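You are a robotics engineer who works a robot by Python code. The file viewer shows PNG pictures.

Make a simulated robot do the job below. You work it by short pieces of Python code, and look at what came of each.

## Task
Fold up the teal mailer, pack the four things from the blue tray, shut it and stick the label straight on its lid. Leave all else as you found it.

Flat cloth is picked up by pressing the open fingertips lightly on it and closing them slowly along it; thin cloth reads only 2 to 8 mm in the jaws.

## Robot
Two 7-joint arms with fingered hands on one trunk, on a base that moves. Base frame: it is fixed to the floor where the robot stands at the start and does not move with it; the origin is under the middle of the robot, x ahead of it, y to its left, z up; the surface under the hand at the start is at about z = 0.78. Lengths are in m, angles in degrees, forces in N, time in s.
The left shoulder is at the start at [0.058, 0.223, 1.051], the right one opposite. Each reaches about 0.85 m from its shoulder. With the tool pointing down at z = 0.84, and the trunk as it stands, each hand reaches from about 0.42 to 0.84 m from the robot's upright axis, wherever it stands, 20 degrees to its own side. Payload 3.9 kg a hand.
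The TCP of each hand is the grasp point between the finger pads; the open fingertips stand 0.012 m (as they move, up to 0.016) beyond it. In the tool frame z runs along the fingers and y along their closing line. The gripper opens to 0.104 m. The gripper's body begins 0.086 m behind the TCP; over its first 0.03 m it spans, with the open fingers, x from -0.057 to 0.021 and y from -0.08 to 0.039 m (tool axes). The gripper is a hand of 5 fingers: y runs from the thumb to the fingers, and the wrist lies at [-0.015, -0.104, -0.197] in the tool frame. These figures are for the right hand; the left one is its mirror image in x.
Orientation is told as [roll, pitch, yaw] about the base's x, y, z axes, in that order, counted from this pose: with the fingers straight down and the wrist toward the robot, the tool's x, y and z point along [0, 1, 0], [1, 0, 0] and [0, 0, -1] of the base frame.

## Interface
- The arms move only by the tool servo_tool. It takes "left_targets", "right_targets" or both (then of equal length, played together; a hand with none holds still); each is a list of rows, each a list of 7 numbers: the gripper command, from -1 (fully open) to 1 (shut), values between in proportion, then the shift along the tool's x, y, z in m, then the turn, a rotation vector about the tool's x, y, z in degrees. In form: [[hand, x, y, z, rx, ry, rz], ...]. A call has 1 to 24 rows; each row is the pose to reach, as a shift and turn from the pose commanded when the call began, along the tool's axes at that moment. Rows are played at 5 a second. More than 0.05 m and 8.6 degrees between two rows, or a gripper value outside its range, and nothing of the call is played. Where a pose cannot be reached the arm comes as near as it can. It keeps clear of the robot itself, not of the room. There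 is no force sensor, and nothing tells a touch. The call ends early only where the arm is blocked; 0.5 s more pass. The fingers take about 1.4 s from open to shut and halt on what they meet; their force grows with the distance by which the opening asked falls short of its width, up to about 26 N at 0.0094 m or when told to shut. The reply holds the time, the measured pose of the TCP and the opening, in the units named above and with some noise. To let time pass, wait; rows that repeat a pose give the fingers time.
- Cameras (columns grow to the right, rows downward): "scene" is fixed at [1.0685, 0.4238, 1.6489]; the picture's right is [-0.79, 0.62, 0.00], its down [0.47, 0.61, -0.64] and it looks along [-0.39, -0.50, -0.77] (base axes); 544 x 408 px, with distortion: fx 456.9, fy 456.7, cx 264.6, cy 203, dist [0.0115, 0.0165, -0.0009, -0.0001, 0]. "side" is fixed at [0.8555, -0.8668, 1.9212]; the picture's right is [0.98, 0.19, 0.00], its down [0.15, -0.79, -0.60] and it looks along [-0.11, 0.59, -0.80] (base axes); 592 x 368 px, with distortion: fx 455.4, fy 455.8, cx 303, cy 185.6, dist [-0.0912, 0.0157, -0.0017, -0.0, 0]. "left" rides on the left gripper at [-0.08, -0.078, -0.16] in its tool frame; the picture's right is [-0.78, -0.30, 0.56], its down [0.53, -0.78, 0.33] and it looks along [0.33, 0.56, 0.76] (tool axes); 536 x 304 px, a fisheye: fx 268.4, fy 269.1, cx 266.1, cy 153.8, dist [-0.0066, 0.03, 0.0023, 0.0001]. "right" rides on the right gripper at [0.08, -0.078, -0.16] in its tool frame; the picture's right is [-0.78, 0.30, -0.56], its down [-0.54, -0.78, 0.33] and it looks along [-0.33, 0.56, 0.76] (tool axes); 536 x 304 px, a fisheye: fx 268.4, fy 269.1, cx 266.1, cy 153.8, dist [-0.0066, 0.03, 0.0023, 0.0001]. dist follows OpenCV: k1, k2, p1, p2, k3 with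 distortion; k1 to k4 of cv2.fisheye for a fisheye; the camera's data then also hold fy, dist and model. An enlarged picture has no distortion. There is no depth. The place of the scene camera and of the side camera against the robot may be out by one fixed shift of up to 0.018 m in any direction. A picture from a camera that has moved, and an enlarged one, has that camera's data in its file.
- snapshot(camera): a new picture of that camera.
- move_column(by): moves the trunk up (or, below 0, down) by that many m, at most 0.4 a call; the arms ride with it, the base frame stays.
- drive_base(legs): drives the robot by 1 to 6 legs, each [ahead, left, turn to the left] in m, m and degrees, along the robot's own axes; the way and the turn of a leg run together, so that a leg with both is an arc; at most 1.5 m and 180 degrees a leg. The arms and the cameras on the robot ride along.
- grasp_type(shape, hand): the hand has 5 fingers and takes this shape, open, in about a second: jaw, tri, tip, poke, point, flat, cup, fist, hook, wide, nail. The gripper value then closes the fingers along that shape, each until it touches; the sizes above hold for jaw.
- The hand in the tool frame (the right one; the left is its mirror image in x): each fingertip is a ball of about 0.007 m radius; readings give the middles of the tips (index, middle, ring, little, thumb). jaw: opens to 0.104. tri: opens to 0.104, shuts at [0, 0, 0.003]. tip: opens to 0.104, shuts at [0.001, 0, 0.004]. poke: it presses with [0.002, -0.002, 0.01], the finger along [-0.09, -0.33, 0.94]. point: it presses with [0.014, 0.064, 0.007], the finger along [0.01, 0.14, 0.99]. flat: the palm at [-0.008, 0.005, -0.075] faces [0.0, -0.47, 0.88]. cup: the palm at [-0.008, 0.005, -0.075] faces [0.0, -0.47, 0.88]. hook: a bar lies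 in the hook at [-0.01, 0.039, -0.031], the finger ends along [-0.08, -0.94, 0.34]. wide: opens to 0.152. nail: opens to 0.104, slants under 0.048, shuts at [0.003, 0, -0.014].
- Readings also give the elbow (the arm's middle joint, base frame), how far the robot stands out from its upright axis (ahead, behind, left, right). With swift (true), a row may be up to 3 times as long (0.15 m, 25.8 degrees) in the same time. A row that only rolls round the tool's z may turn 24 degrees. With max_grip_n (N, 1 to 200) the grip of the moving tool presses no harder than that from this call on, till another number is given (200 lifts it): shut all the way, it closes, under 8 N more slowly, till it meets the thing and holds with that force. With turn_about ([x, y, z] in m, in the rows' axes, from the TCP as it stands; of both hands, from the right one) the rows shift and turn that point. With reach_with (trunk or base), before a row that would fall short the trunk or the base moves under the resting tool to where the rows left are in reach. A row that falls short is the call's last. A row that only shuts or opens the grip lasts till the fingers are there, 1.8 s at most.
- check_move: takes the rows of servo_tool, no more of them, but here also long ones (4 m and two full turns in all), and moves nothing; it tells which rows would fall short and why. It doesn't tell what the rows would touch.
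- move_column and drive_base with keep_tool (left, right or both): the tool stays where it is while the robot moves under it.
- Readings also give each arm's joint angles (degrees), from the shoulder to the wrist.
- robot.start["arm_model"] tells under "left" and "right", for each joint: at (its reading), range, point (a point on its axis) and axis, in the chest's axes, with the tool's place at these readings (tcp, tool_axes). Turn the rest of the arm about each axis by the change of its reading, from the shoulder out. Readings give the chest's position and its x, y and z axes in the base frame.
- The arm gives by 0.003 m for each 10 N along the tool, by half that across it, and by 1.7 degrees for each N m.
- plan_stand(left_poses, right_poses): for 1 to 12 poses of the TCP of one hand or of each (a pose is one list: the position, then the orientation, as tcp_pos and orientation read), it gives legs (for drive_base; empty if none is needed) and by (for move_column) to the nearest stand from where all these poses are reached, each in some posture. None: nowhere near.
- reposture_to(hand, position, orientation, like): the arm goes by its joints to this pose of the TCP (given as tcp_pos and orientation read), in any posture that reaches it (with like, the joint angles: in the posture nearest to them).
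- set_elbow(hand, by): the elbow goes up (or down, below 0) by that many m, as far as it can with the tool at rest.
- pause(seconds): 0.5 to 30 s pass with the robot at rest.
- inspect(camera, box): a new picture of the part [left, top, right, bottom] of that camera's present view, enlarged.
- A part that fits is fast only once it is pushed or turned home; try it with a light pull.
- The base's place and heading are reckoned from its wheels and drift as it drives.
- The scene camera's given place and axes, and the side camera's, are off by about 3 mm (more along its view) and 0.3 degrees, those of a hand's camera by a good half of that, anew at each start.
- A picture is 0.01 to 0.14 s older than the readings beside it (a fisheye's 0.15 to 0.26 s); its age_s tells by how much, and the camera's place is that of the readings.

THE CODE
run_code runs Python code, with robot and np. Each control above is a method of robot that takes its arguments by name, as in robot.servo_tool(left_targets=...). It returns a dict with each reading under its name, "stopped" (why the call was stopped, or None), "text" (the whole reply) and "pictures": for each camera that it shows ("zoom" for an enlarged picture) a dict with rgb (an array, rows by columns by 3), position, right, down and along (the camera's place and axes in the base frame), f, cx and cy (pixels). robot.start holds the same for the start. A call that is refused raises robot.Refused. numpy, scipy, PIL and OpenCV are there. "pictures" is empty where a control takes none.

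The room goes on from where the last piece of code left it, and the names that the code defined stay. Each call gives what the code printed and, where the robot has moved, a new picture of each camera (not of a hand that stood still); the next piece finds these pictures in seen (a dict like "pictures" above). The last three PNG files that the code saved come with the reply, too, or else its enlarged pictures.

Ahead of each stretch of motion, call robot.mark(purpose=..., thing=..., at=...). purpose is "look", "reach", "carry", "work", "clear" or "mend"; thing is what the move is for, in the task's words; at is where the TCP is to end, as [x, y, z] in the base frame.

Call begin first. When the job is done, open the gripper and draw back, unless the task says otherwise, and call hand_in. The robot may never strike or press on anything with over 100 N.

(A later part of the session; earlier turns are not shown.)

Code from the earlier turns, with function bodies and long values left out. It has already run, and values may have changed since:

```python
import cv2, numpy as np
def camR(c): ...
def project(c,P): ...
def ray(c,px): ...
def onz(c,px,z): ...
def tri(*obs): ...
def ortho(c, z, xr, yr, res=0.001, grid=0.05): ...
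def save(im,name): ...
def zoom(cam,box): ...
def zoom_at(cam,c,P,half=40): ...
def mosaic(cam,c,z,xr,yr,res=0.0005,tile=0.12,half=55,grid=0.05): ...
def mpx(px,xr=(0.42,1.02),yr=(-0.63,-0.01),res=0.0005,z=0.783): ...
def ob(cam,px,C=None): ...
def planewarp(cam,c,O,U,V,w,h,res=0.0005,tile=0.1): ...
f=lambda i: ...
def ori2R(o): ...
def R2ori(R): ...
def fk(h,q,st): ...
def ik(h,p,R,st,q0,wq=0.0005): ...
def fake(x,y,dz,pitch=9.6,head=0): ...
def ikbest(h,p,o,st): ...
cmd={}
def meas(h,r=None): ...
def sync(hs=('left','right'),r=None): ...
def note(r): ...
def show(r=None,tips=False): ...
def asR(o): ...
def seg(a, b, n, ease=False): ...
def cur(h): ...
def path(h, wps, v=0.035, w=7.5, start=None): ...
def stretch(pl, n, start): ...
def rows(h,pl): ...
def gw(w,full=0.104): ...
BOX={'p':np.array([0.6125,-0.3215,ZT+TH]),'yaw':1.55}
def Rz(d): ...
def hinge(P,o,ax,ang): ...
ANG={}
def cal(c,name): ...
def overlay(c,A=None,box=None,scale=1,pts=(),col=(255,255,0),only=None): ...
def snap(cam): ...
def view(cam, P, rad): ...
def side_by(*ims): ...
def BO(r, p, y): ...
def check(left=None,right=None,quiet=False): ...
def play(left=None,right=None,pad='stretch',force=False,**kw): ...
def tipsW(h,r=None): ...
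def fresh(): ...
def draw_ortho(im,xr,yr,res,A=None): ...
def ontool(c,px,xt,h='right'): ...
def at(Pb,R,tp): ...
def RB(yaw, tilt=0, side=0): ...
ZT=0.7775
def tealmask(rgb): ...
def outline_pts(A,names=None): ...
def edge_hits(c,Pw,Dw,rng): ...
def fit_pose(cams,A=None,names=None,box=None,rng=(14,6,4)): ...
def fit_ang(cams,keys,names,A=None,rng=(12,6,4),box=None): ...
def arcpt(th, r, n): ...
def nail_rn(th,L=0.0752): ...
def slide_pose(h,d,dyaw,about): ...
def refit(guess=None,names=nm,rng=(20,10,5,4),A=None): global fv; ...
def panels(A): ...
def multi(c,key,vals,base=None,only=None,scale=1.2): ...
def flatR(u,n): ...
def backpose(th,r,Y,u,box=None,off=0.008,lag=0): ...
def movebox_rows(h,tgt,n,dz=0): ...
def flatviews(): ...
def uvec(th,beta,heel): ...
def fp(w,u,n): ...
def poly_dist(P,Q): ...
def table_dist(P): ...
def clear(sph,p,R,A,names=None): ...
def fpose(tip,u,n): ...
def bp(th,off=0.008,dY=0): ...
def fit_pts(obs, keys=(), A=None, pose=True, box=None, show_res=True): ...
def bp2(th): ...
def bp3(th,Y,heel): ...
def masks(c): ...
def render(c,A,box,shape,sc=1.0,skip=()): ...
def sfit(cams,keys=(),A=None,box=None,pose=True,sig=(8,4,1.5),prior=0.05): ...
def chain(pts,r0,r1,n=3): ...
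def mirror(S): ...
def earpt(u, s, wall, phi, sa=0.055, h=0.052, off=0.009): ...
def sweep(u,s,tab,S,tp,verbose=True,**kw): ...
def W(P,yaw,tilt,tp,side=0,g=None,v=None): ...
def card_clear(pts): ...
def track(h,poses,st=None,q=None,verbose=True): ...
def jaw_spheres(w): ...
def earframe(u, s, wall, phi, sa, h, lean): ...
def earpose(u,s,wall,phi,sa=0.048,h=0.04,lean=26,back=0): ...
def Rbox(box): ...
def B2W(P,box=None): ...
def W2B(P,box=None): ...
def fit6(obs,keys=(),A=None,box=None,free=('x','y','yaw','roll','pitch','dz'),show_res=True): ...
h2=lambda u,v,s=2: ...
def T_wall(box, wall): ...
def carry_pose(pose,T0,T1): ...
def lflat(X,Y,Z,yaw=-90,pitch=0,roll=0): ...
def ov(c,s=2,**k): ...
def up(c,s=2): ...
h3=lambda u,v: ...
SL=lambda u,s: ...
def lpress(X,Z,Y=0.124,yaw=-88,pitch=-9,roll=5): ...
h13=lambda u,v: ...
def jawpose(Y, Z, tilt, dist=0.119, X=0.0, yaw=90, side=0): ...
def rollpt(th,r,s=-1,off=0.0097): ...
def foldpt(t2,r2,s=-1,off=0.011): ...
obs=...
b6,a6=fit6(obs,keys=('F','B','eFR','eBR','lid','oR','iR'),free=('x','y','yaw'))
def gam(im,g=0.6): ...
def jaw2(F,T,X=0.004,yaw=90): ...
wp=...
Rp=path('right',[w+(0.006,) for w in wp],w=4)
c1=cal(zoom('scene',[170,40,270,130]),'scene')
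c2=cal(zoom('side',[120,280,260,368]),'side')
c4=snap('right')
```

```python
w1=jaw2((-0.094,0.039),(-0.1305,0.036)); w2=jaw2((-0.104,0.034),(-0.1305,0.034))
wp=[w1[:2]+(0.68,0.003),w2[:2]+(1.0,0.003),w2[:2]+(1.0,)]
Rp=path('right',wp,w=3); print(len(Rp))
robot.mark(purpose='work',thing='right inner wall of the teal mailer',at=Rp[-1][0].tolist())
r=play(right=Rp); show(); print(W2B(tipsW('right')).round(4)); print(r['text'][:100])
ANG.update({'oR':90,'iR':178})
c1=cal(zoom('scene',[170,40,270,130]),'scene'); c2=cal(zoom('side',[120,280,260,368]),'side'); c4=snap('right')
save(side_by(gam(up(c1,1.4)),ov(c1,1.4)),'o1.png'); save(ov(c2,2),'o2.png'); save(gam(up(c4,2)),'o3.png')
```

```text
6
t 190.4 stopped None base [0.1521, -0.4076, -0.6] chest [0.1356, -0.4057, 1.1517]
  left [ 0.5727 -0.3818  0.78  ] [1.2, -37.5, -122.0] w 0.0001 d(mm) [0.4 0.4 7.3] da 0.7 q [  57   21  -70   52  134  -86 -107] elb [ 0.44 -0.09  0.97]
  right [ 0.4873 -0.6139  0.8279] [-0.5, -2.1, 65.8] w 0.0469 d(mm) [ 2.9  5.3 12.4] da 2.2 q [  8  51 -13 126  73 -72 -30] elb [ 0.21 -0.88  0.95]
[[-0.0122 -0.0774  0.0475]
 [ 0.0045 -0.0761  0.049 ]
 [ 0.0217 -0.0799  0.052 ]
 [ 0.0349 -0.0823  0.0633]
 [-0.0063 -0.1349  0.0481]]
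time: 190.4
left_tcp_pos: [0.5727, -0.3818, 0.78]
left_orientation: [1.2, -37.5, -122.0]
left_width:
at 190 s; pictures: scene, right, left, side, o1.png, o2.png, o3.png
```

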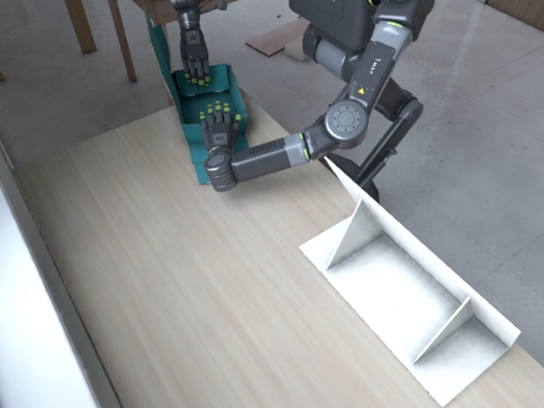

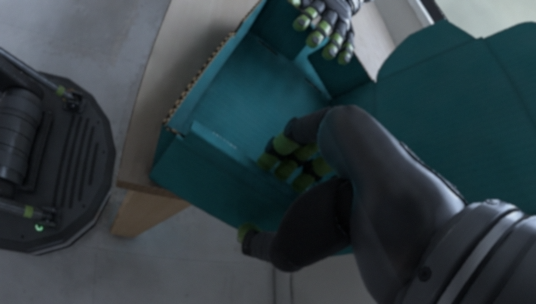

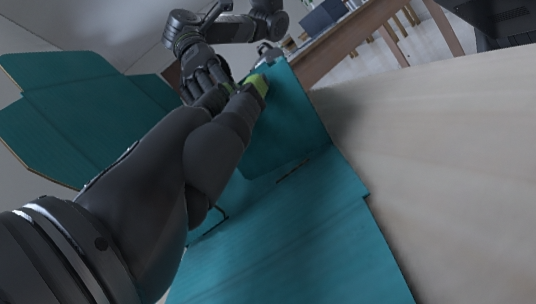

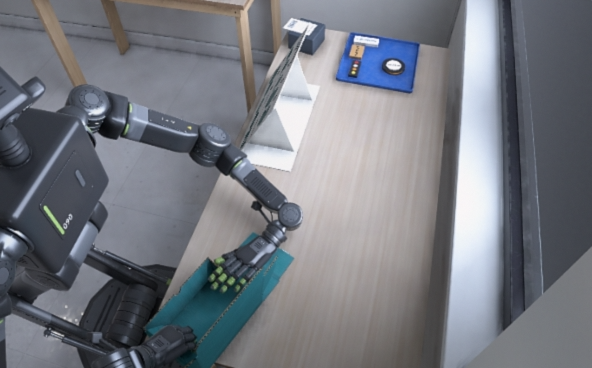

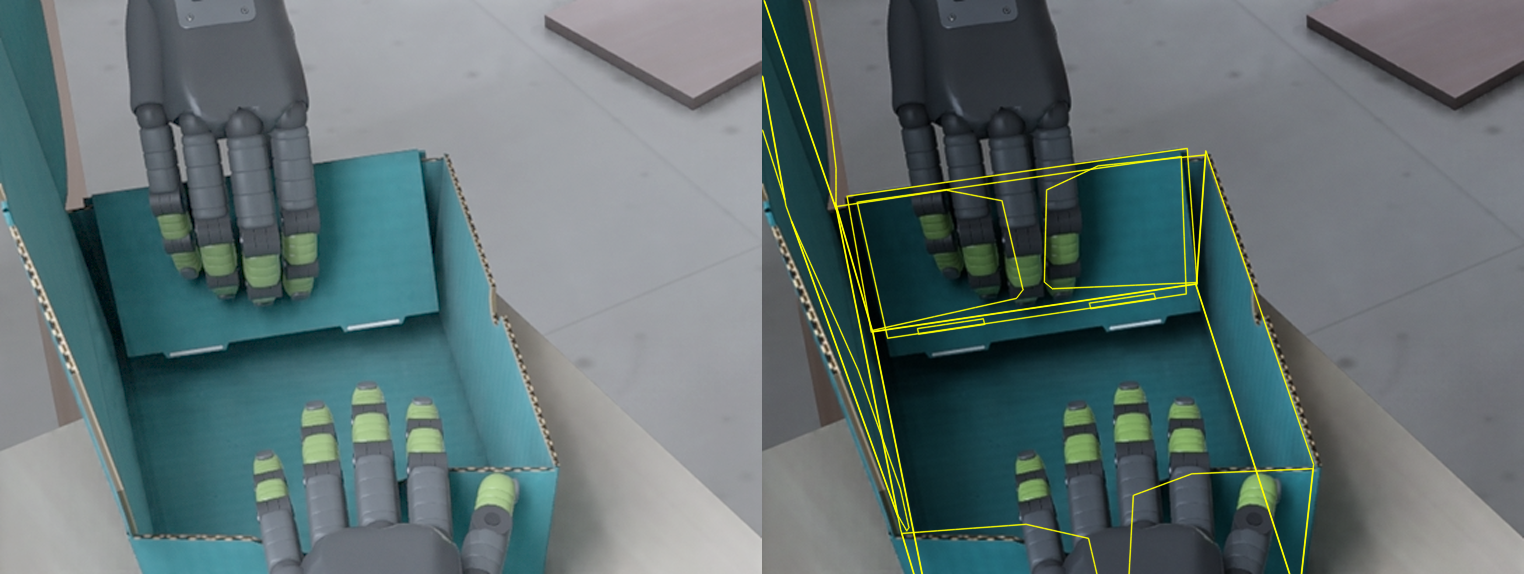

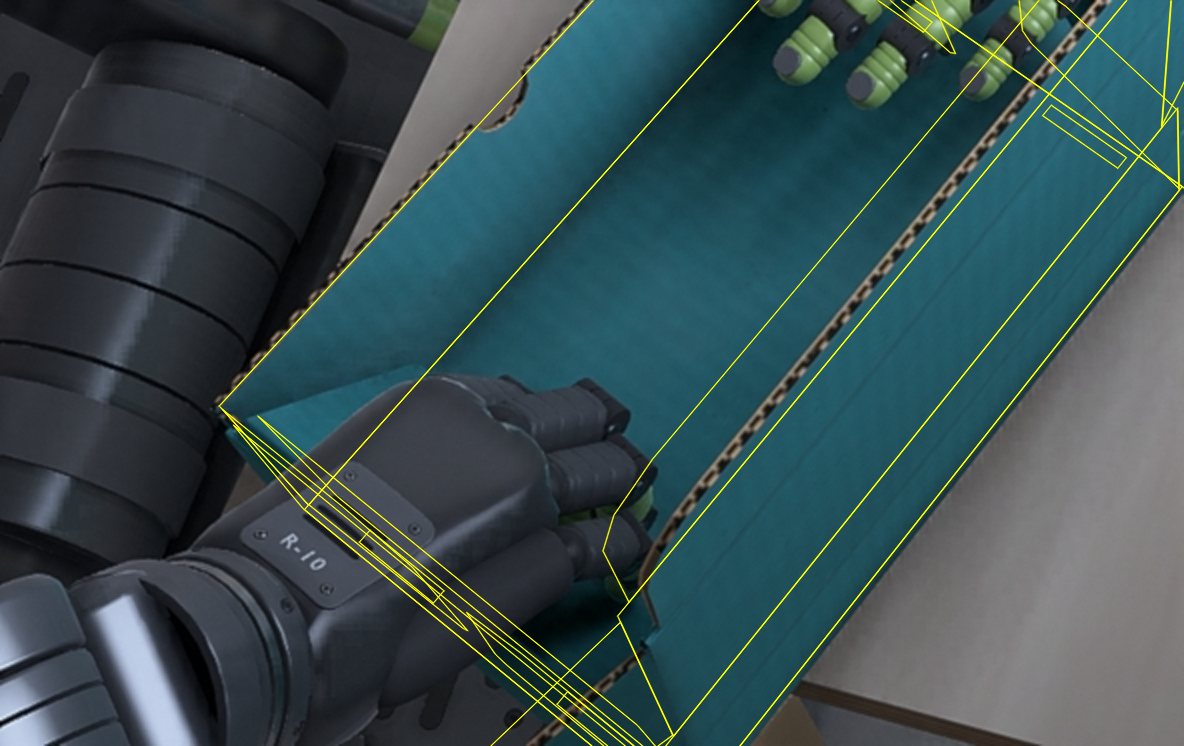

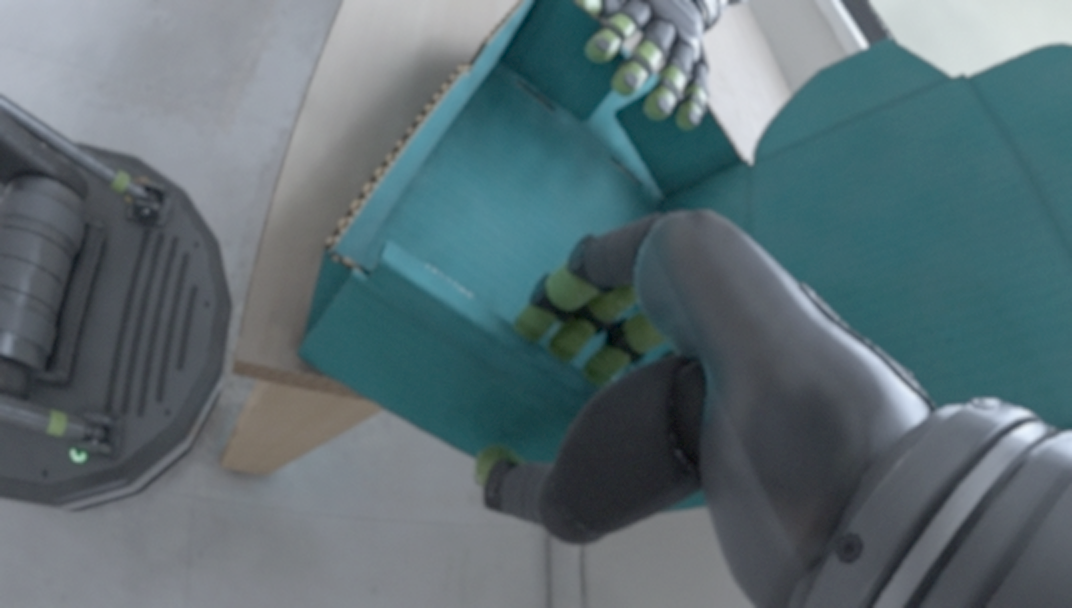

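```python
c8=zoom('right',[150,95,230,175]); c9=cal(zoom('scene',[215,55,240,80]),'scene'); c10=cal(zoom('side',[135,315,175,345]),'side')
save(gam(up(c8,2)),'o1.png'); save(gam(up(c9,2)),'o2.png'); save(gam(up(c10,2)),'o3.png')
```

```text
at 193 s; pictures: o1.png, o2.png, o3.png
```

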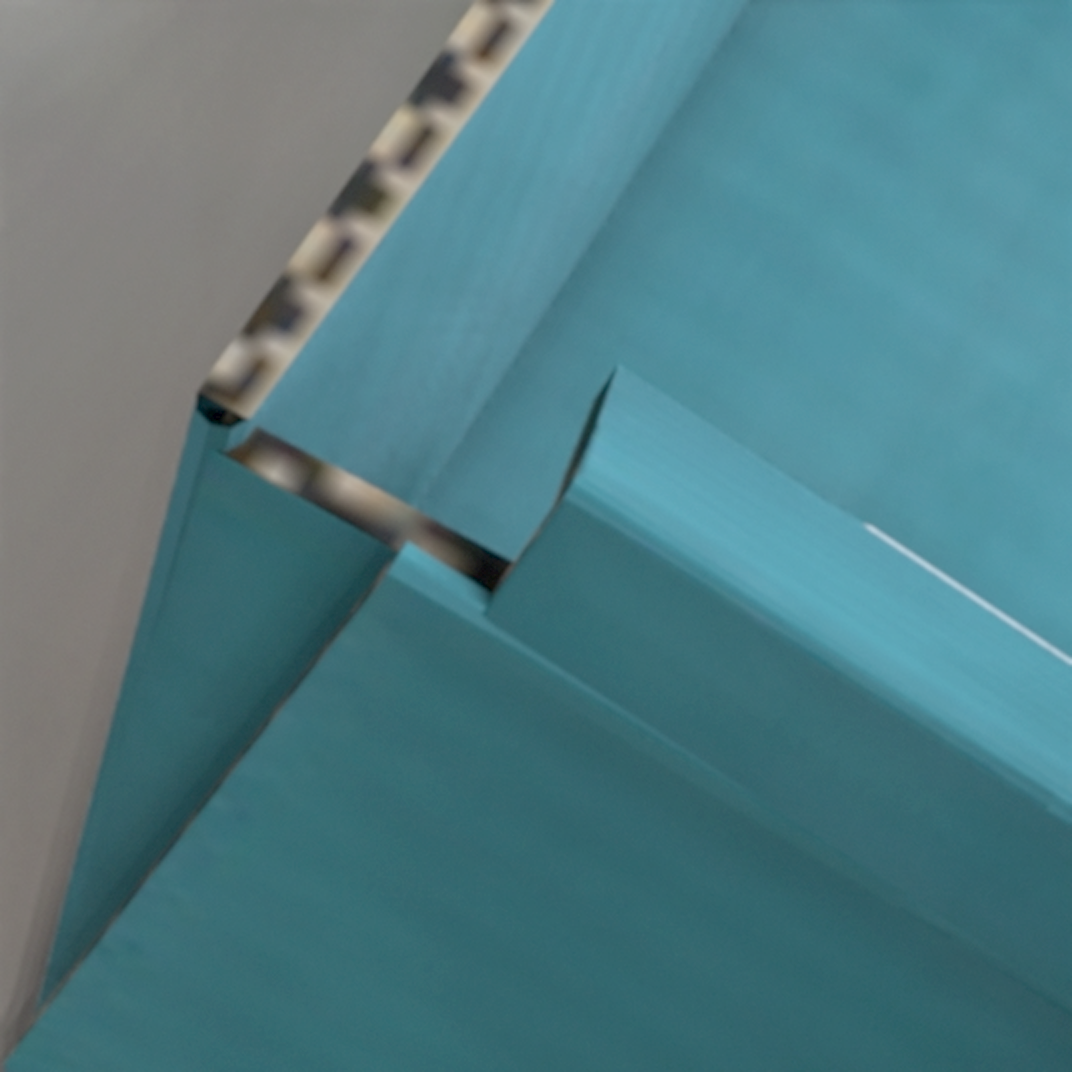

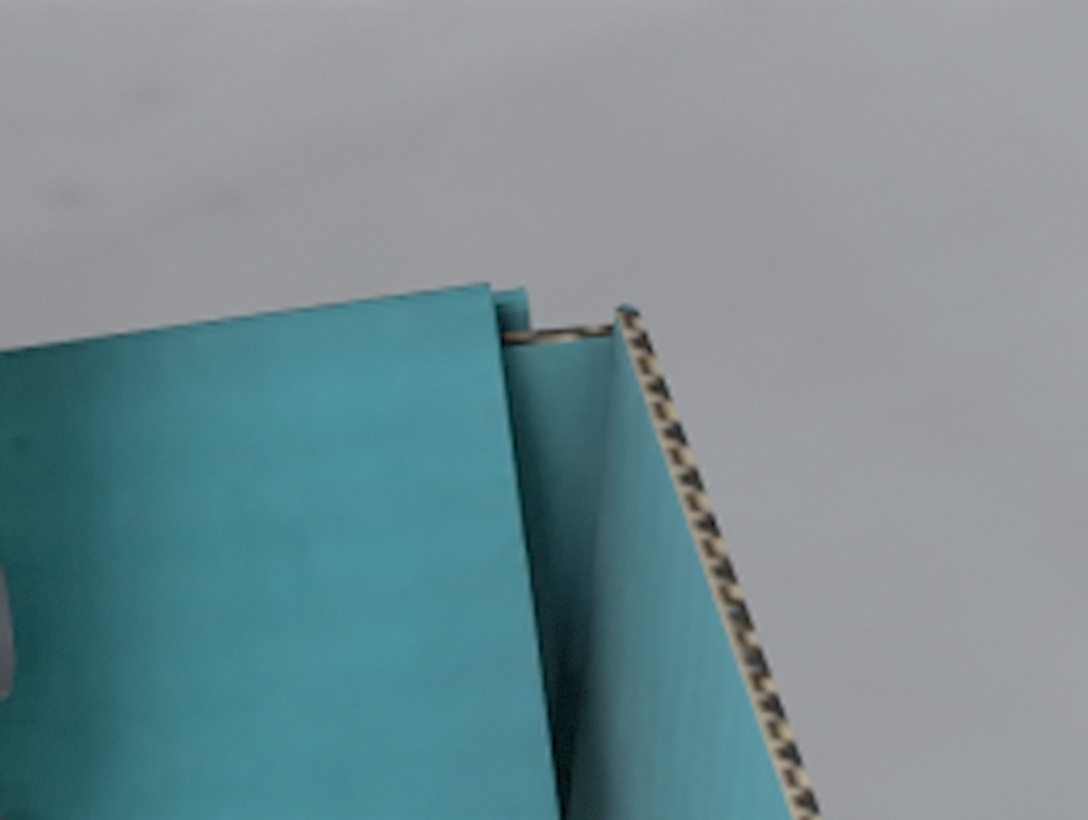

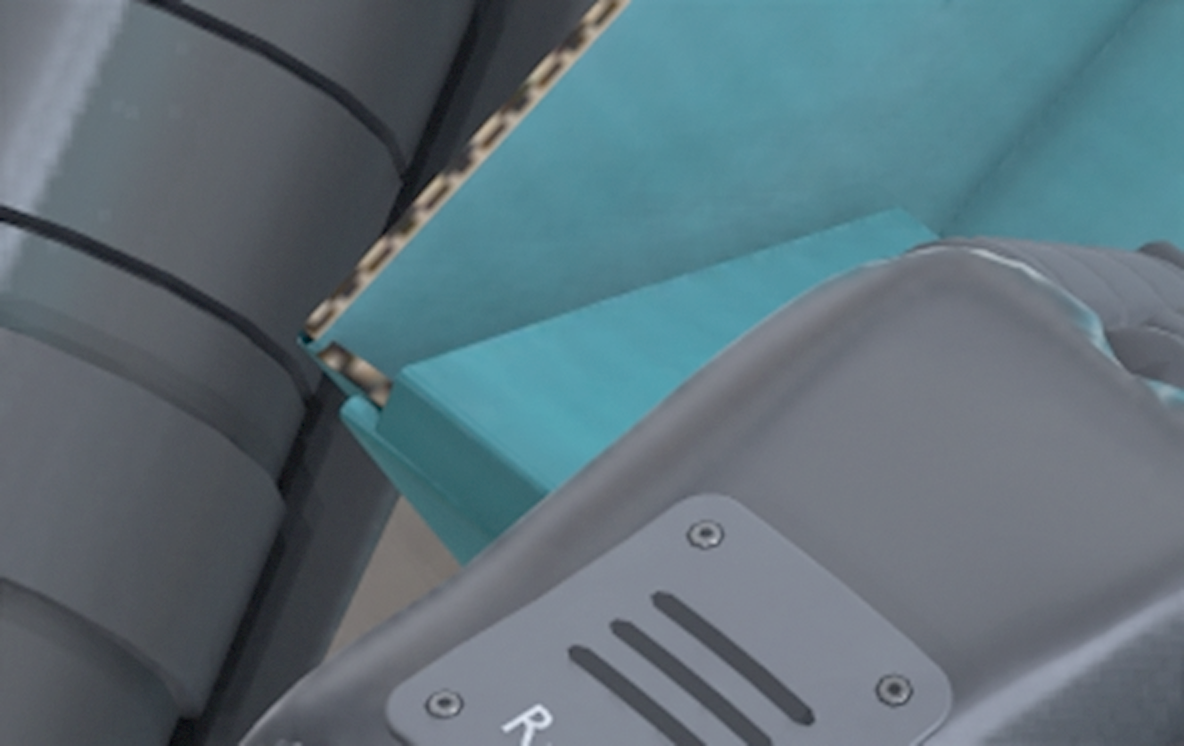

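```python
def T3(*o):
    t=tri(*o); return t[0] if isinstance(t,tuple) else t
def onX(c,px,X):
    o=W2B(c['position']); d=Rbox(BOX).T@ray(c,px) if not isinstance(ray(c,px),tuple) else Rbox(BOX).T@ray(c,px)[1]
    return o+d*(X-o[0])/d[0]
P={'outer top':((388,577),(342,412),-0.080),'spine low':((487,612),(377,432),-0.076),'spine top':((567,492),(396,378),-0.076),'inner far':((618,367),(897,208),-0.073),'ear root out':((218,452),(315,357),-0.088),'ear root in':((258,427),(332,342),-0.088),'wall top':((200,392),(302,338),-0.092),'ear in at spine':((512,560),(392,385),-0.074)}
for k,(a,b,X) in P.items():
    print(k,W2B(T3((c8,h2(*a)),(c10,h2(*b)))).round(4),'| right cam on X',onX(c8,h2(*a),X).round(4),'| side on X',onX(c10,h2(*b),X).round(4))
print(W2B(c8['position']))
c4=snap('right'); print('base corner',onX(c4,h2(302,358),-0.080).round(4), W2B(onz(c4,h2(302,358),ZT+0.001)).round(4))
```

```text
outer top [-0.0806 -0.1214  0.0804] | right cam on X [-0.08   -0.089   0.0284] | side on X [-0.08   -0.1227  0.078 ]
spine low [-0.0763 -0.1206  0.0806] | right cam on X [-0.076  -0.1039  0.0561] | side on X [-0.076  -0.122   0.0772]
spine top [-0.0765 -0.1162  0.0854] | right cam on X [-0.076  -0.0968  0.0589] | side on X [-0.076  -0.1175  0.0824]
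inner far [-0.0738 -0.0684  0.0285] | right cam on X [-0.073  -0.0419 -0.0059] | side on X [-0.073  -0.0695  0.026 ]
ear root out [-0.0889 -0.1188  0.0771] | right cam on X [-0.088  -0.1689  0.1646] | side on X [-0.088  -0.1201  0.0748]
ear root in [-0.0883 -0.1169  0.0777] | right cam on X [-0.088  -0.162   0.1546] | side on X [-0.088  -0.118   0.0743]
wall top [-0.0906 -0.1183  0.0794] | right cam on X [-0.092  -0.1225  0.0898] | side on X [-0.092  -0.1193  0.0719]
ear in at spine [-0.0773 -0.1173  0.0815] | right cam on X [-0.074  -0.0796  0.0226] | side on X [-0.074  -0.1185  0.0861]
[-0.0868 -0.1938  0.2066]
base corner [-0.08   -0.1153 -0.0097] [-0.0804 -0.1192  0.001 ]
at 195 s; pictures: none, as the robot has not moved
```

```python
wR=jaw2((-0.071,0.057),(-0.1315,0.045))
Rp=path('right',[wR+(0.006,)],w=4); print(len(Rp))
p,R=cmd['left']; ex,ey=Rbox(BOX)[:,0],Rbox(BOX)[:,1]
Lp=[(p,R,-1.0)]*2+path('left',[(p+ey*0.016+ex*0.002+[0,0,0.0],R,None,0.006),(p+ey*0.031+ex*0.005+[0,0,-0.004],R,None,0.005)])
robot.mark(purpose='mend',thing='walls of the teal mailer',at=Lp[-1][0].tolist())
r=play(Lp,Rp,pad='hold'); show(); print(W2B(tipsW('right')).round(4),W2B(tipsW('left')).round(4))
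ANG.update({'oR':90,'iR':130,'F':90,'B':90,'eFL':66,'eBL':53})
c1=cal(zoom('scene',[150,30,300,180]),'scene'); c2=cal(zoom('side',[110,200,330,368]),'side'); c7=zoom('left',[180,40,380,240])
save(ov(c1,2),'o1.png'); save(ov(c2,2),'o2.png'); save(ov(c7,2),'o3.png')
```

```text
4
t 197.8 stopped None base [0.1521, -0.4076, -0.6] chest [0.1376, -0.4083, 1.1518]
  left [ 0.59   -0.357   0.7728] [0.8, -37.3, -122.0] w 0.0954 d(mm) [ 0.4 -1.1  4.1] da 0.3 q [  58   19  -69   43  134  -92 -111] elb [ 0.44 -0.1   0.98]
  right [ 0.4897 -0.6055  0.8325] [0.3, -11.1, 65.8] w 0.0475 d(mm) [-0.9 -0.2 -0. ] da 0.3 q [  2  50  -7 125  80 -66 -36] elb [ 0.19 -0.88  0.94]
[[-0.0137 -0.071   0.0575]
 [ 0.0027 -0.0716  0.057 ]
 [ 0.0192 -0.0719  0.061 ]
 [ 0.0345 -0.0716  0.0731]
 [-0.0076 -0.1326  0.0466]] [[-0.0381  0.1059  0.071 ]
 [-0.017   0.0923  0.0744]
 [ 0.006   0.0984  0.0745]
 [ 0.0309  0.1211  0.073 ]
 [-0.0606  0.1537  0.0669]]
at 198 s; pictures: scene, right, left, side, o1.png, o2.png, o3.png
```

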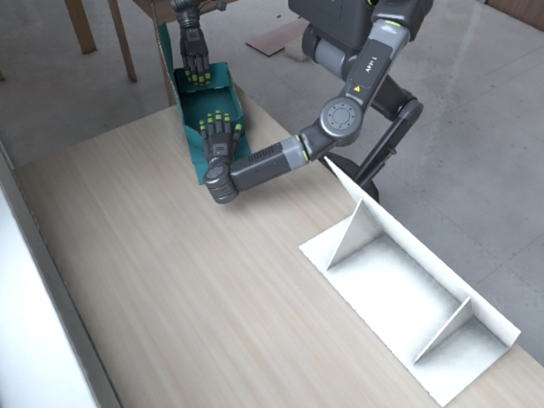

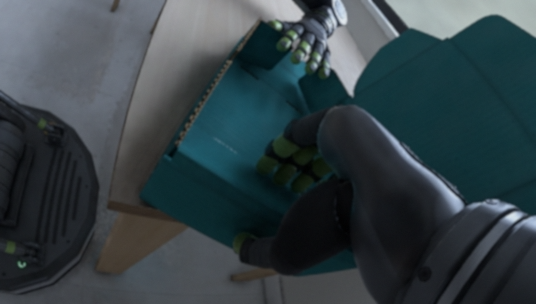

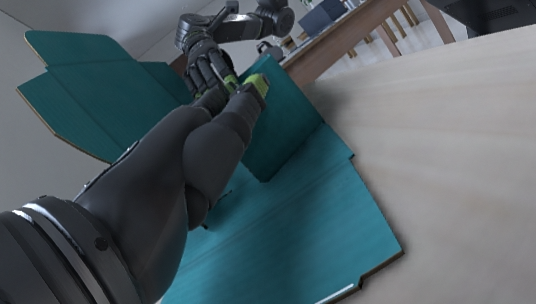

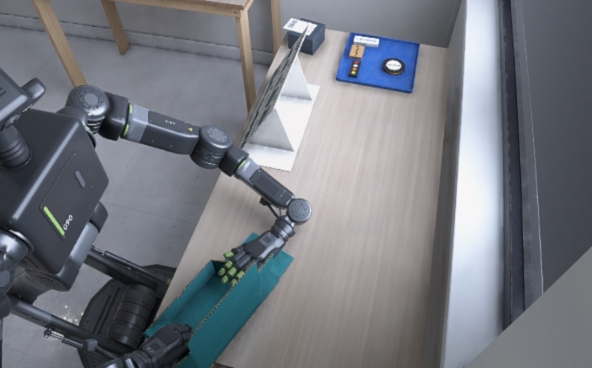

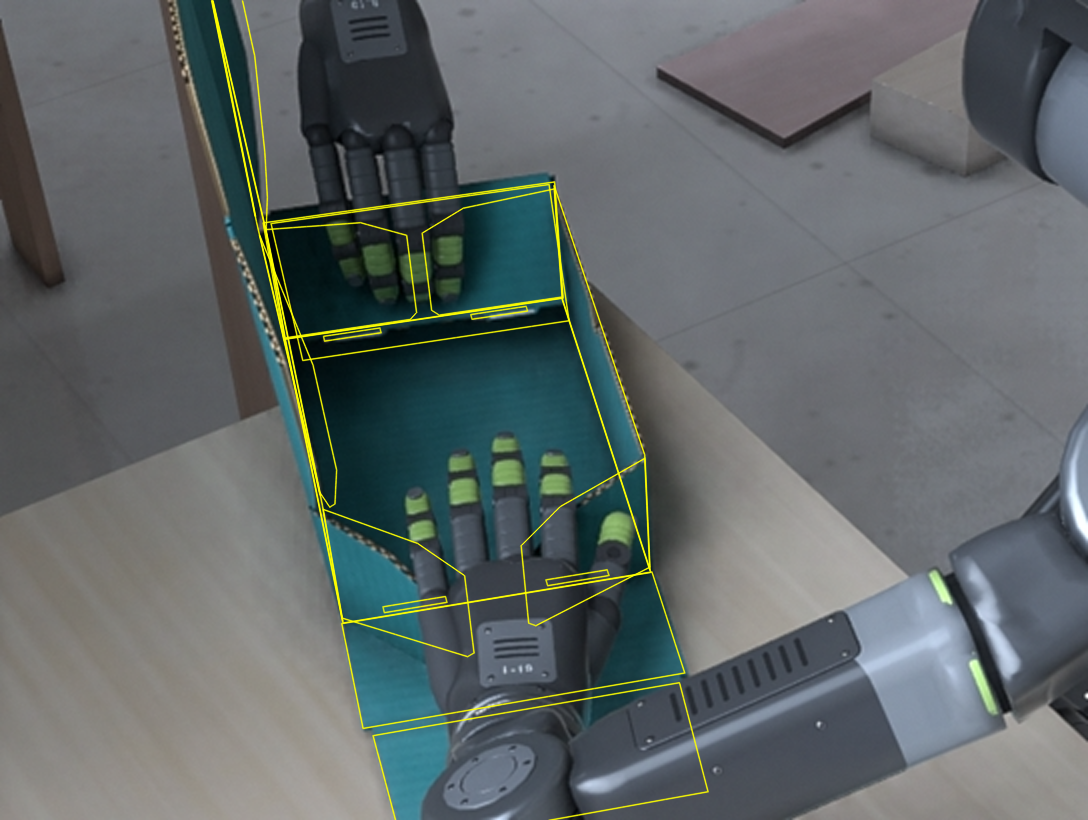

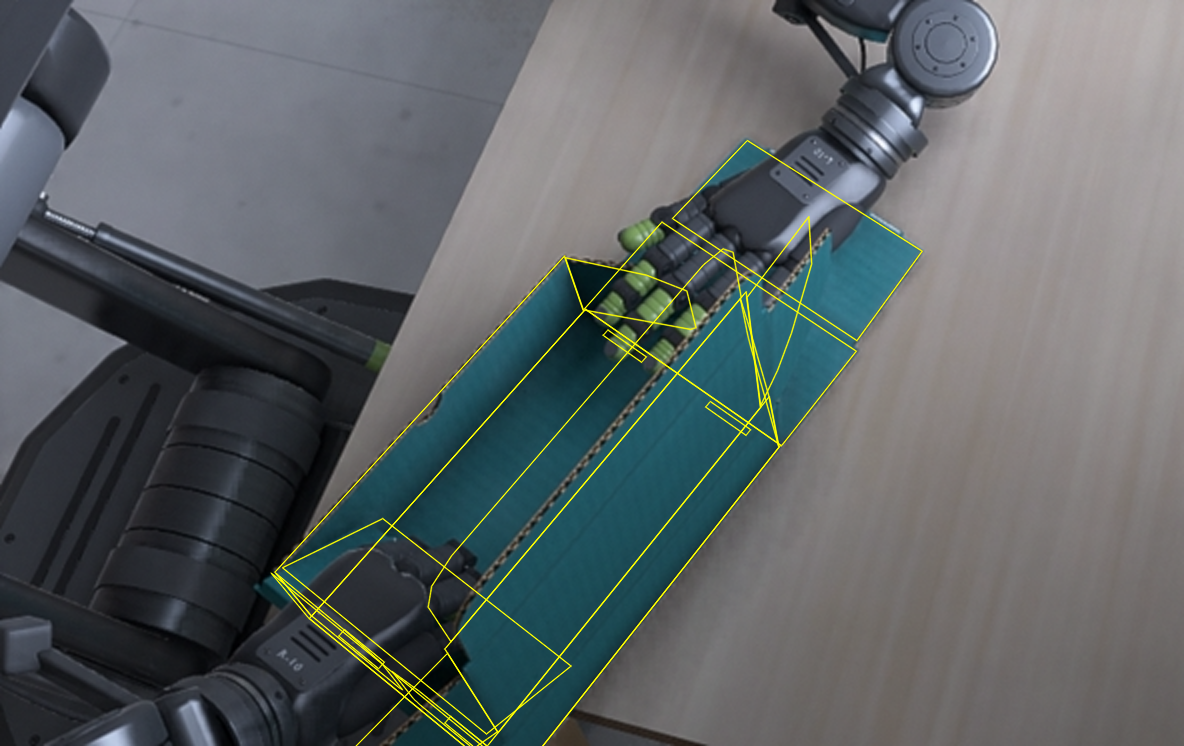

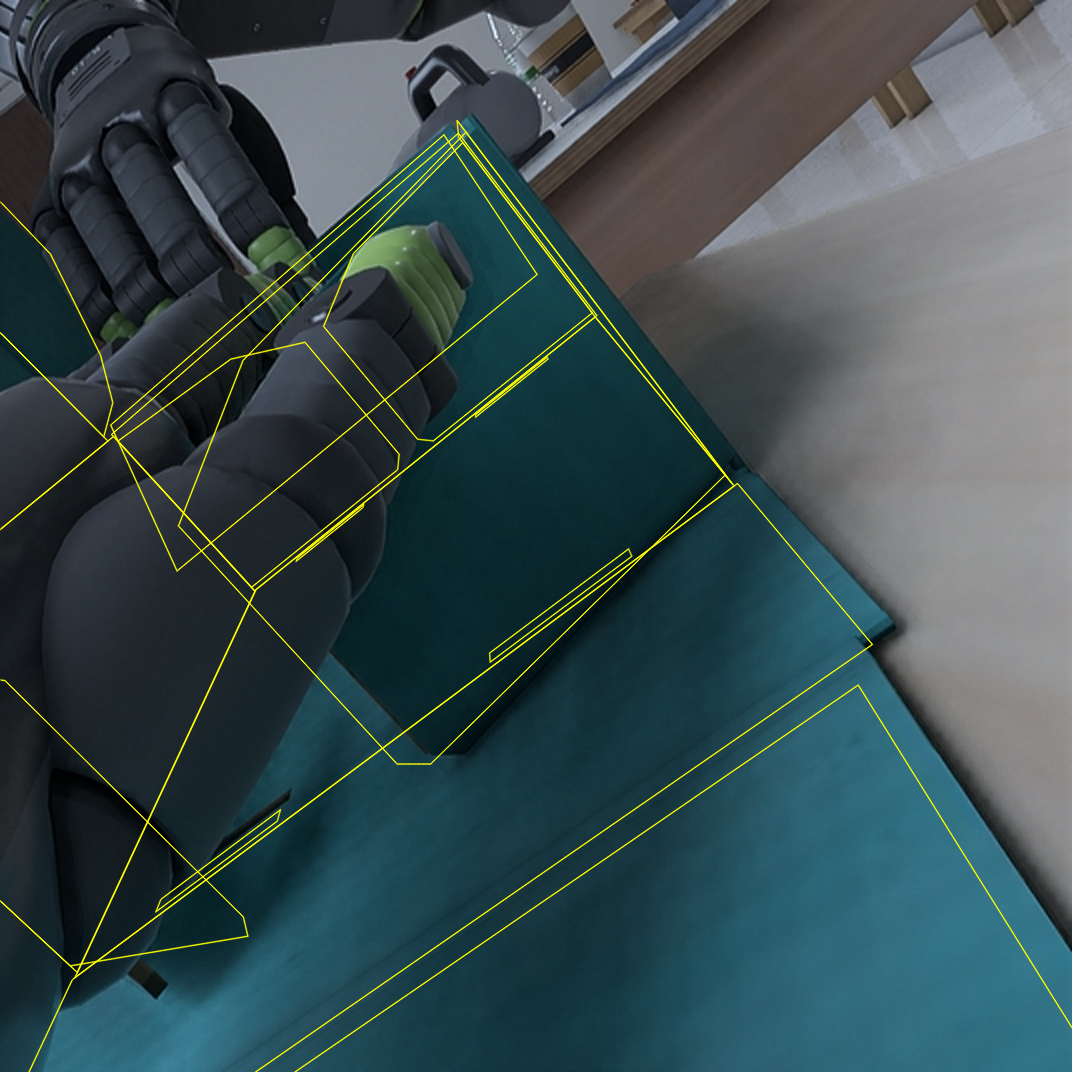

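```python
w1=jaw2((-0.080,0.049),(-0.130,0.042)); w2=jaw2((-0.093,0.040),(-0.130,0.038)); w3=jaw2((-0.104,0.037),(-0.130,0.037))
wp=[w1+(0.004,),w2+(0.004,),w3[:2]+(1.0,0.004),w3[:2]+(1.0,)]
Rp=path('right',wp,w=3); print(len(Rp))
robot.mark(purpose='work',thing='right inner wall of the teal mailer',at=Rp[-1][0].tolist())
r=play(right=Rp); show(); print(W2B(tipsW('right')).round(4))
ANG.update({'oR':90,'iR':178})
c1=cal(zoom('scene',[170,40,270,130]),'scene'); c8=zoom('right',[130,80,250,200]); c2=cal(zoom('side',[120,280,260,368]),'side')
save(side_by(gam(up(c1,1.4)),ov(c1,1.4)),'o1.png'); save(ov(c2,2),'o2.png'); save(gam(up(c8,1.6)),'o3.png')
```

```text
8
t 199.9 stopped None base [0.152, -0.4077, -0.6] chest [0.1377, -0.4086, 1.1518]
  left [ 0.5898 -0.3575  0.7719] [0.6, -37.3, -122.1] w 0.0954 d(mm) [ 0.2 -1.6  3.2] da 0.3 q [  58   19  -70   43  134  -92 -111] elb [ 0.44 -0.1   0.98]
  right [ 0.4854 -0.6189  0.8186] [0.0, -0.1, 65.8] w 0.0217 d(mm) [0.9 0.  0.1] da 0.1 q [  8  52 -14 126  72 -73 -29] elb [ 0.21 -0.89  0.95]
[[-0.0122 -0.1032  0.039 ]
 [ 0.0052 -0.1019  0.0391]
 [ 0.0215 -0.096   0.041 ]
 [ 0.0357 -0.1005  0.0527]
 [-0.0065 -0.1258  0.041 ]]
at 200 s; pictures: scene, right, side, o1.png, o2.png, o3.png
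```

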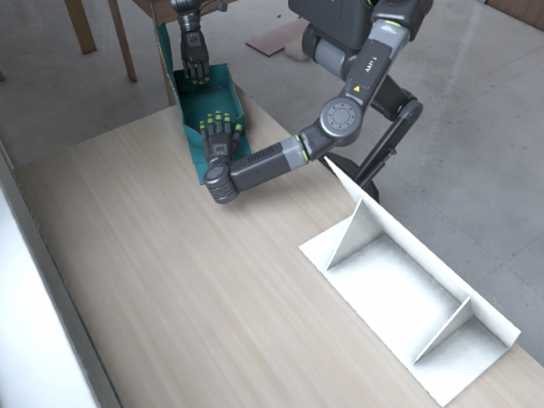

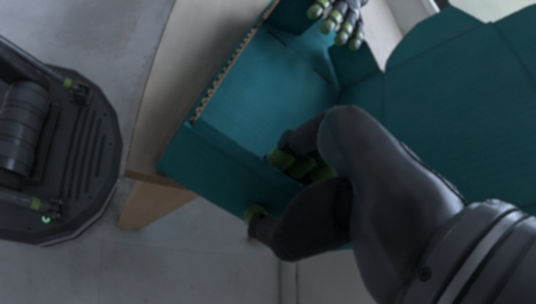

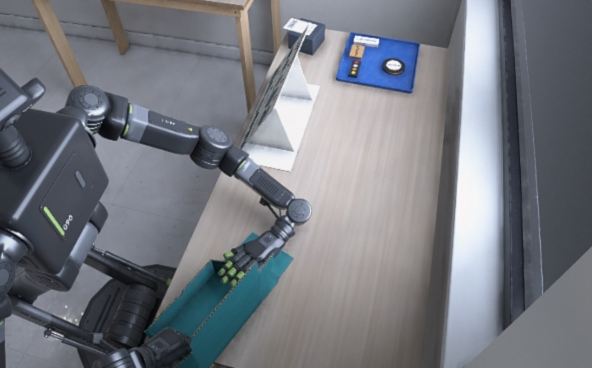

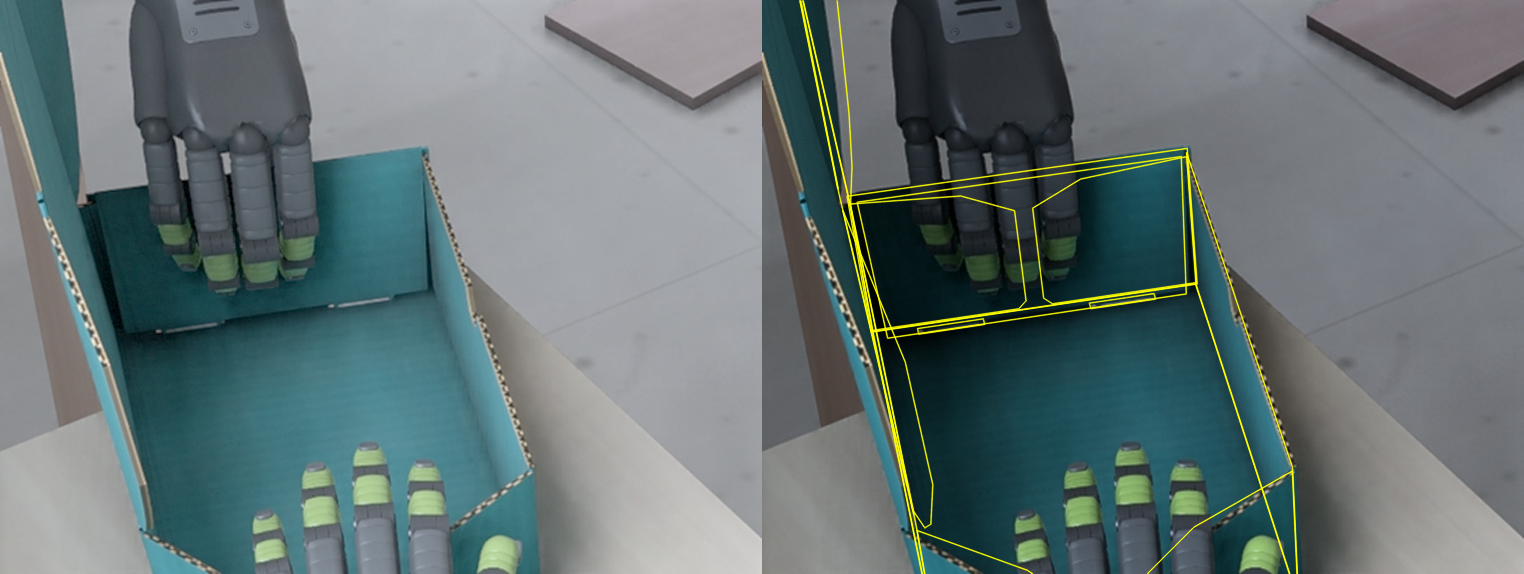

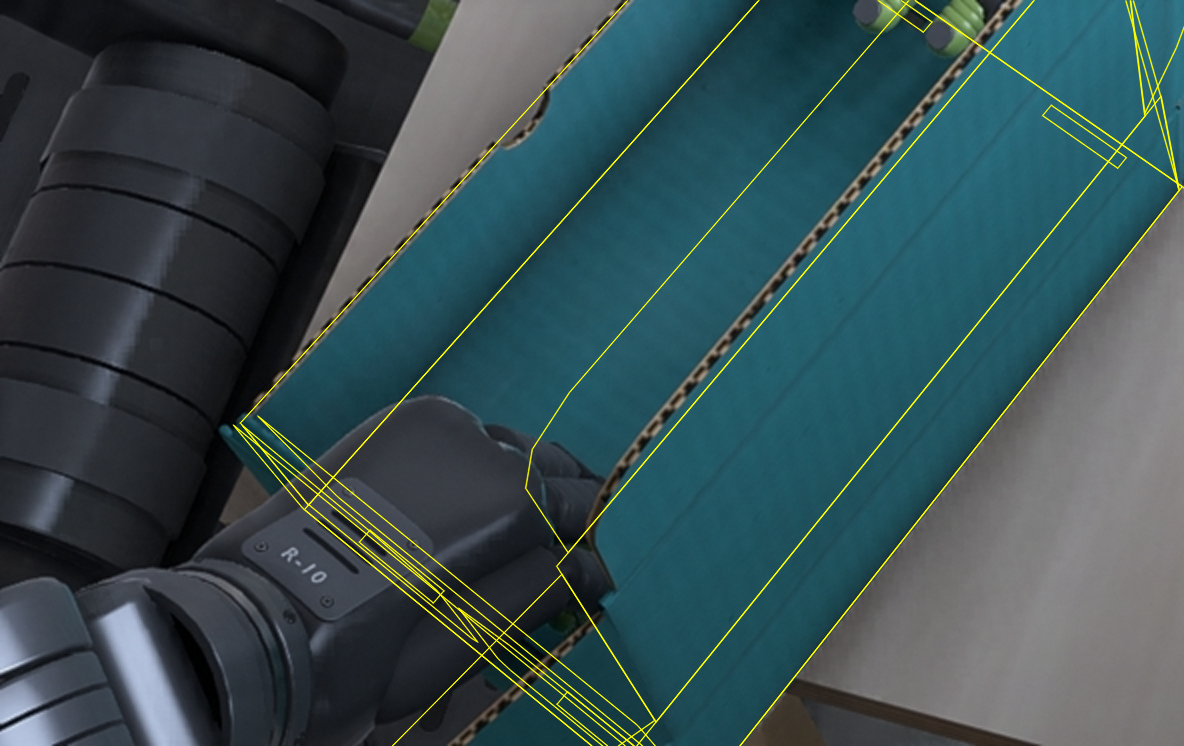

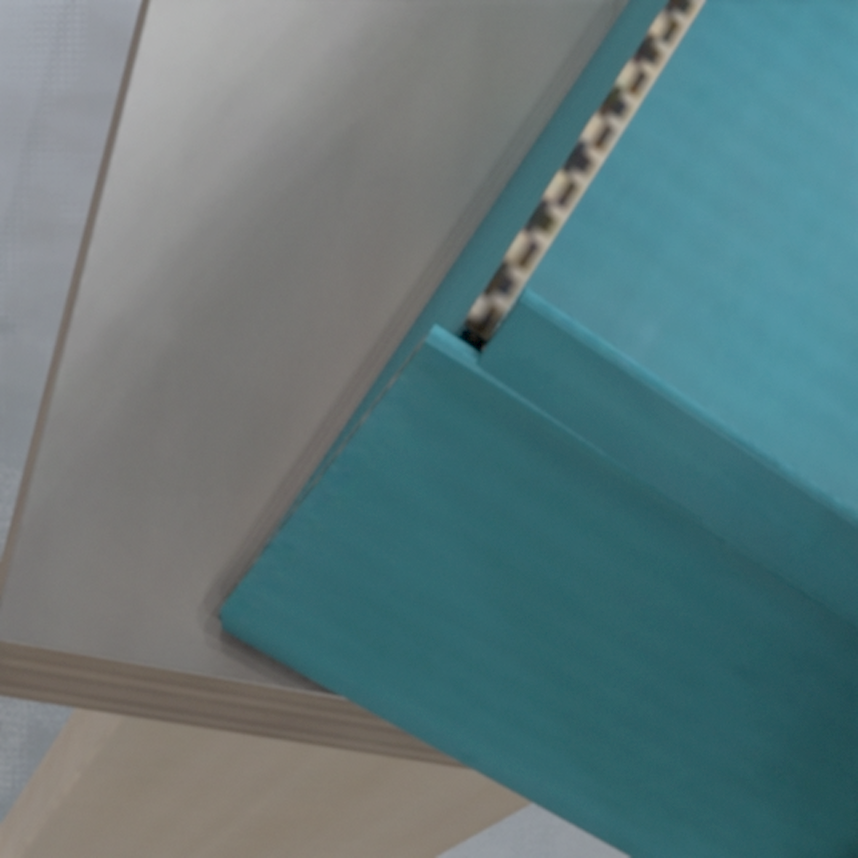

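```python
c9=cal(zoom('scene',[185,72,240,100]),'scene'); c10=cal(zoom('side',[135,315,175,345]),'side')
save(gam(up(c9,2),0.5),'o1.png'); save(gam(up(c10,2)),'o2.png')
print(r['text'])
def ljaw(Y,Z,tilt,dist=0.119,X=0.0,yaw=-90,side=0):
    g=float(np.clip(1-2*(dist-0.015)/0.104,-1,1)); tp=np.array([0.011,dist/2-0.0005,0.004]); R=RB(yaw,tilt,side)
    return at([X,Y,Z],R,tp),R,g
def rigid(pose,b0,b1):
    p,R=pose[:2]; D=Rbox(b1)@Rbox(b0).T; return B2W(W2B(p,b0),b1),D@R
B0=dict(BOX)
for tb in [{'p':np.array([0.56,-0.45,0.78]),'yaw':8.},{'p':np.array([0.58,-0.44,0.78]),'yaw':18.}]:
    print(tb); track('right',[rigid(cmd['right'],B0,tb)])
    BOX.clear(); BOX.update(tb)
    track('left',[ljaw(0.30,0.07,25,0.10,yaw=-65),ljaw(0.24,0.065,25,0.10,yaw=-70),ljaw(0.19,0.115,35,0.11,yaw=-80),ljaw(0.10,0.13,42,0.119,yaw=-88),ljaw(0.08,0.07,27,0.06),ljaw(0.104,0.037,0,0.026)])
    BOX.clear(); BOX.update(B0)
```

```text
time: 199.9
left_tcp_pos: [0.5898, -0.3575, 0.7719]
left_orientation: [0.6, -37.3, -122.1]
left_width: 0.0954
left_shape: flat
left_fingertips: [[-0.0116, 0.0951, -0.0239], [0.0111, 0.1057, -0.0188], [0.0331, 0.0984, -0.0241], [0.0553, 0.0758, -0.0381], [-0.0401, 0.0575, -0.0468]]
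left_joint angles: [58.0, 19.1, -69.5, 43.1, 133.9, -92.5, -111.1]
left_elbow: [0.4385, -0.095, 0.9751]
right_tcp_pos: [0.4854, -0.6189, 0.8186]
right_orientation: [0.0, -0.1, 65.8]
right_width: 0.0217
right_shape: jaw
right_fingertips: [[0.006, 0.0129, 0.0021], [-0.0114, 0.0142, 0.002], [-0.0277, 0.0201, 0.0001], [-0.0419, 0.0157, -0.0116], [0.0003, -0.0097, 0.0001]]
right_joint angles: [8.1, 51.8, -14.2, 126.1, 71.7, -73.0, -28.9]
right_elbow: [0.2062, -0.886, 0.9474]
right joints allow a turn about the tool's z of: [130.0, -190.0]
trunk travel left (down, up): [-0.266, 0.125]
robot x, y, heading: [0.152, -0.4077, -0.6]
stands out: [0.612, 0.386, 0.385, 0.559]
chest position: [0.1377, -0.4086, 1.1518]
chest axes: [[0.9983, -0.0056, -0.0581], [0.0056, 1.0, 0.0011], [0.0581, -0.0014, 0.9983]]
{'p': array([ 0.56, -0.45,  0.78]), 'yaw': 8.0}
  e 0.000 0.0 [ 37.  33. -30.  97.  79. -93. -61.] elb [ 0.34 -0.8   0.93] wr [ 0.6  -0.67  1.02] card 0.632
  e 0.000 0.0 [ 109.   95. -142.  117.  161.  -24. -106.] elb [0.17 0.14 1.13] wr [0.4  0.04 0.97] card 0.089
  e 0.000 0.0 [  63.   85.  -98.  119.  161.  -19. -105.] elb [0.22 0.14 1.12] wr [ 0.42 -0.01  0.96] card 0.068
  e 0.000 0.0 [  43.   79.  -71.  115.  161.  -31. -105.] elb [0.24 0.13 1.09] wr [ 0.46 -0.03  0.97] card 0.046
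  e 0.000 0.0 [  48.   64.  -73.  110.  158.  -32. -102.] elb [0.3  0.1  1.04] wr [ 0.51 -0.1   0.95] card 0.063
  e 0.000 0.0 [ 69.  56. -95. 111. 132. -23. -73.] elb [0.36 0.07 1.06] wr [ 0.52 -0.16  0.97] card 0.087
  e 0.000 0.0 [  83.   46. -103.  113.   86.  -39.  -18.] elb [0.42 0.04 1.1 ] wr [ 0.53 -0.23  1.02] card 0.108
{'p': array([ 0.58, -0.44,  0.78]), 'yaw': 18.0}
  e 0.000 0.0 [ 45.  26. -33.  83.  79. -99. -73.] elb [ 0.39 -0.77  0.94] wr [ 0.66 -0.65  1.02] card 0.613
  e 0.000 0.0 [  98.  104. -137.  128.  161.  -12. -108.] elb [0.12 0.14 1.13] wr [0.34 0.01 0.96] card 0.143
  e 0.000 0.0 [ -33.   86.   -6.  129.  161.   -5. -106.] elb [0.18 0.14 1.12] wr [ 0.37 -0.03  0.96] card 0.119
  e 0.000 0.0 [ -6.  78. -23. 125. 147. -19. -94.] elb [0.19 0.14 1.07] wr [ 0.41 -0.04  0.97] card 0.093
  e 0.000 0.0 [ 19.  61. -42. 118. 131. -26. -80.] elb [0.24 0.1  0.99] wr [ 0.47 -0.1   0.95] card 0.089
  e 0.000 0.0 [ 33.  52. -52. 116.  88. -33. -38.] elb [0.29 0.07 0.97] wr [ 0.49 -0.16  0.97] card 0.106
  e 0.000 0.0 [ 47.  43. -60. 116.  66. -63. -11.] elb [0.36 0.03 0.98] wr [ 0.52 -0.23  1.02] card 0.109
at 201 s; pictures: o1.png, o2.png
```

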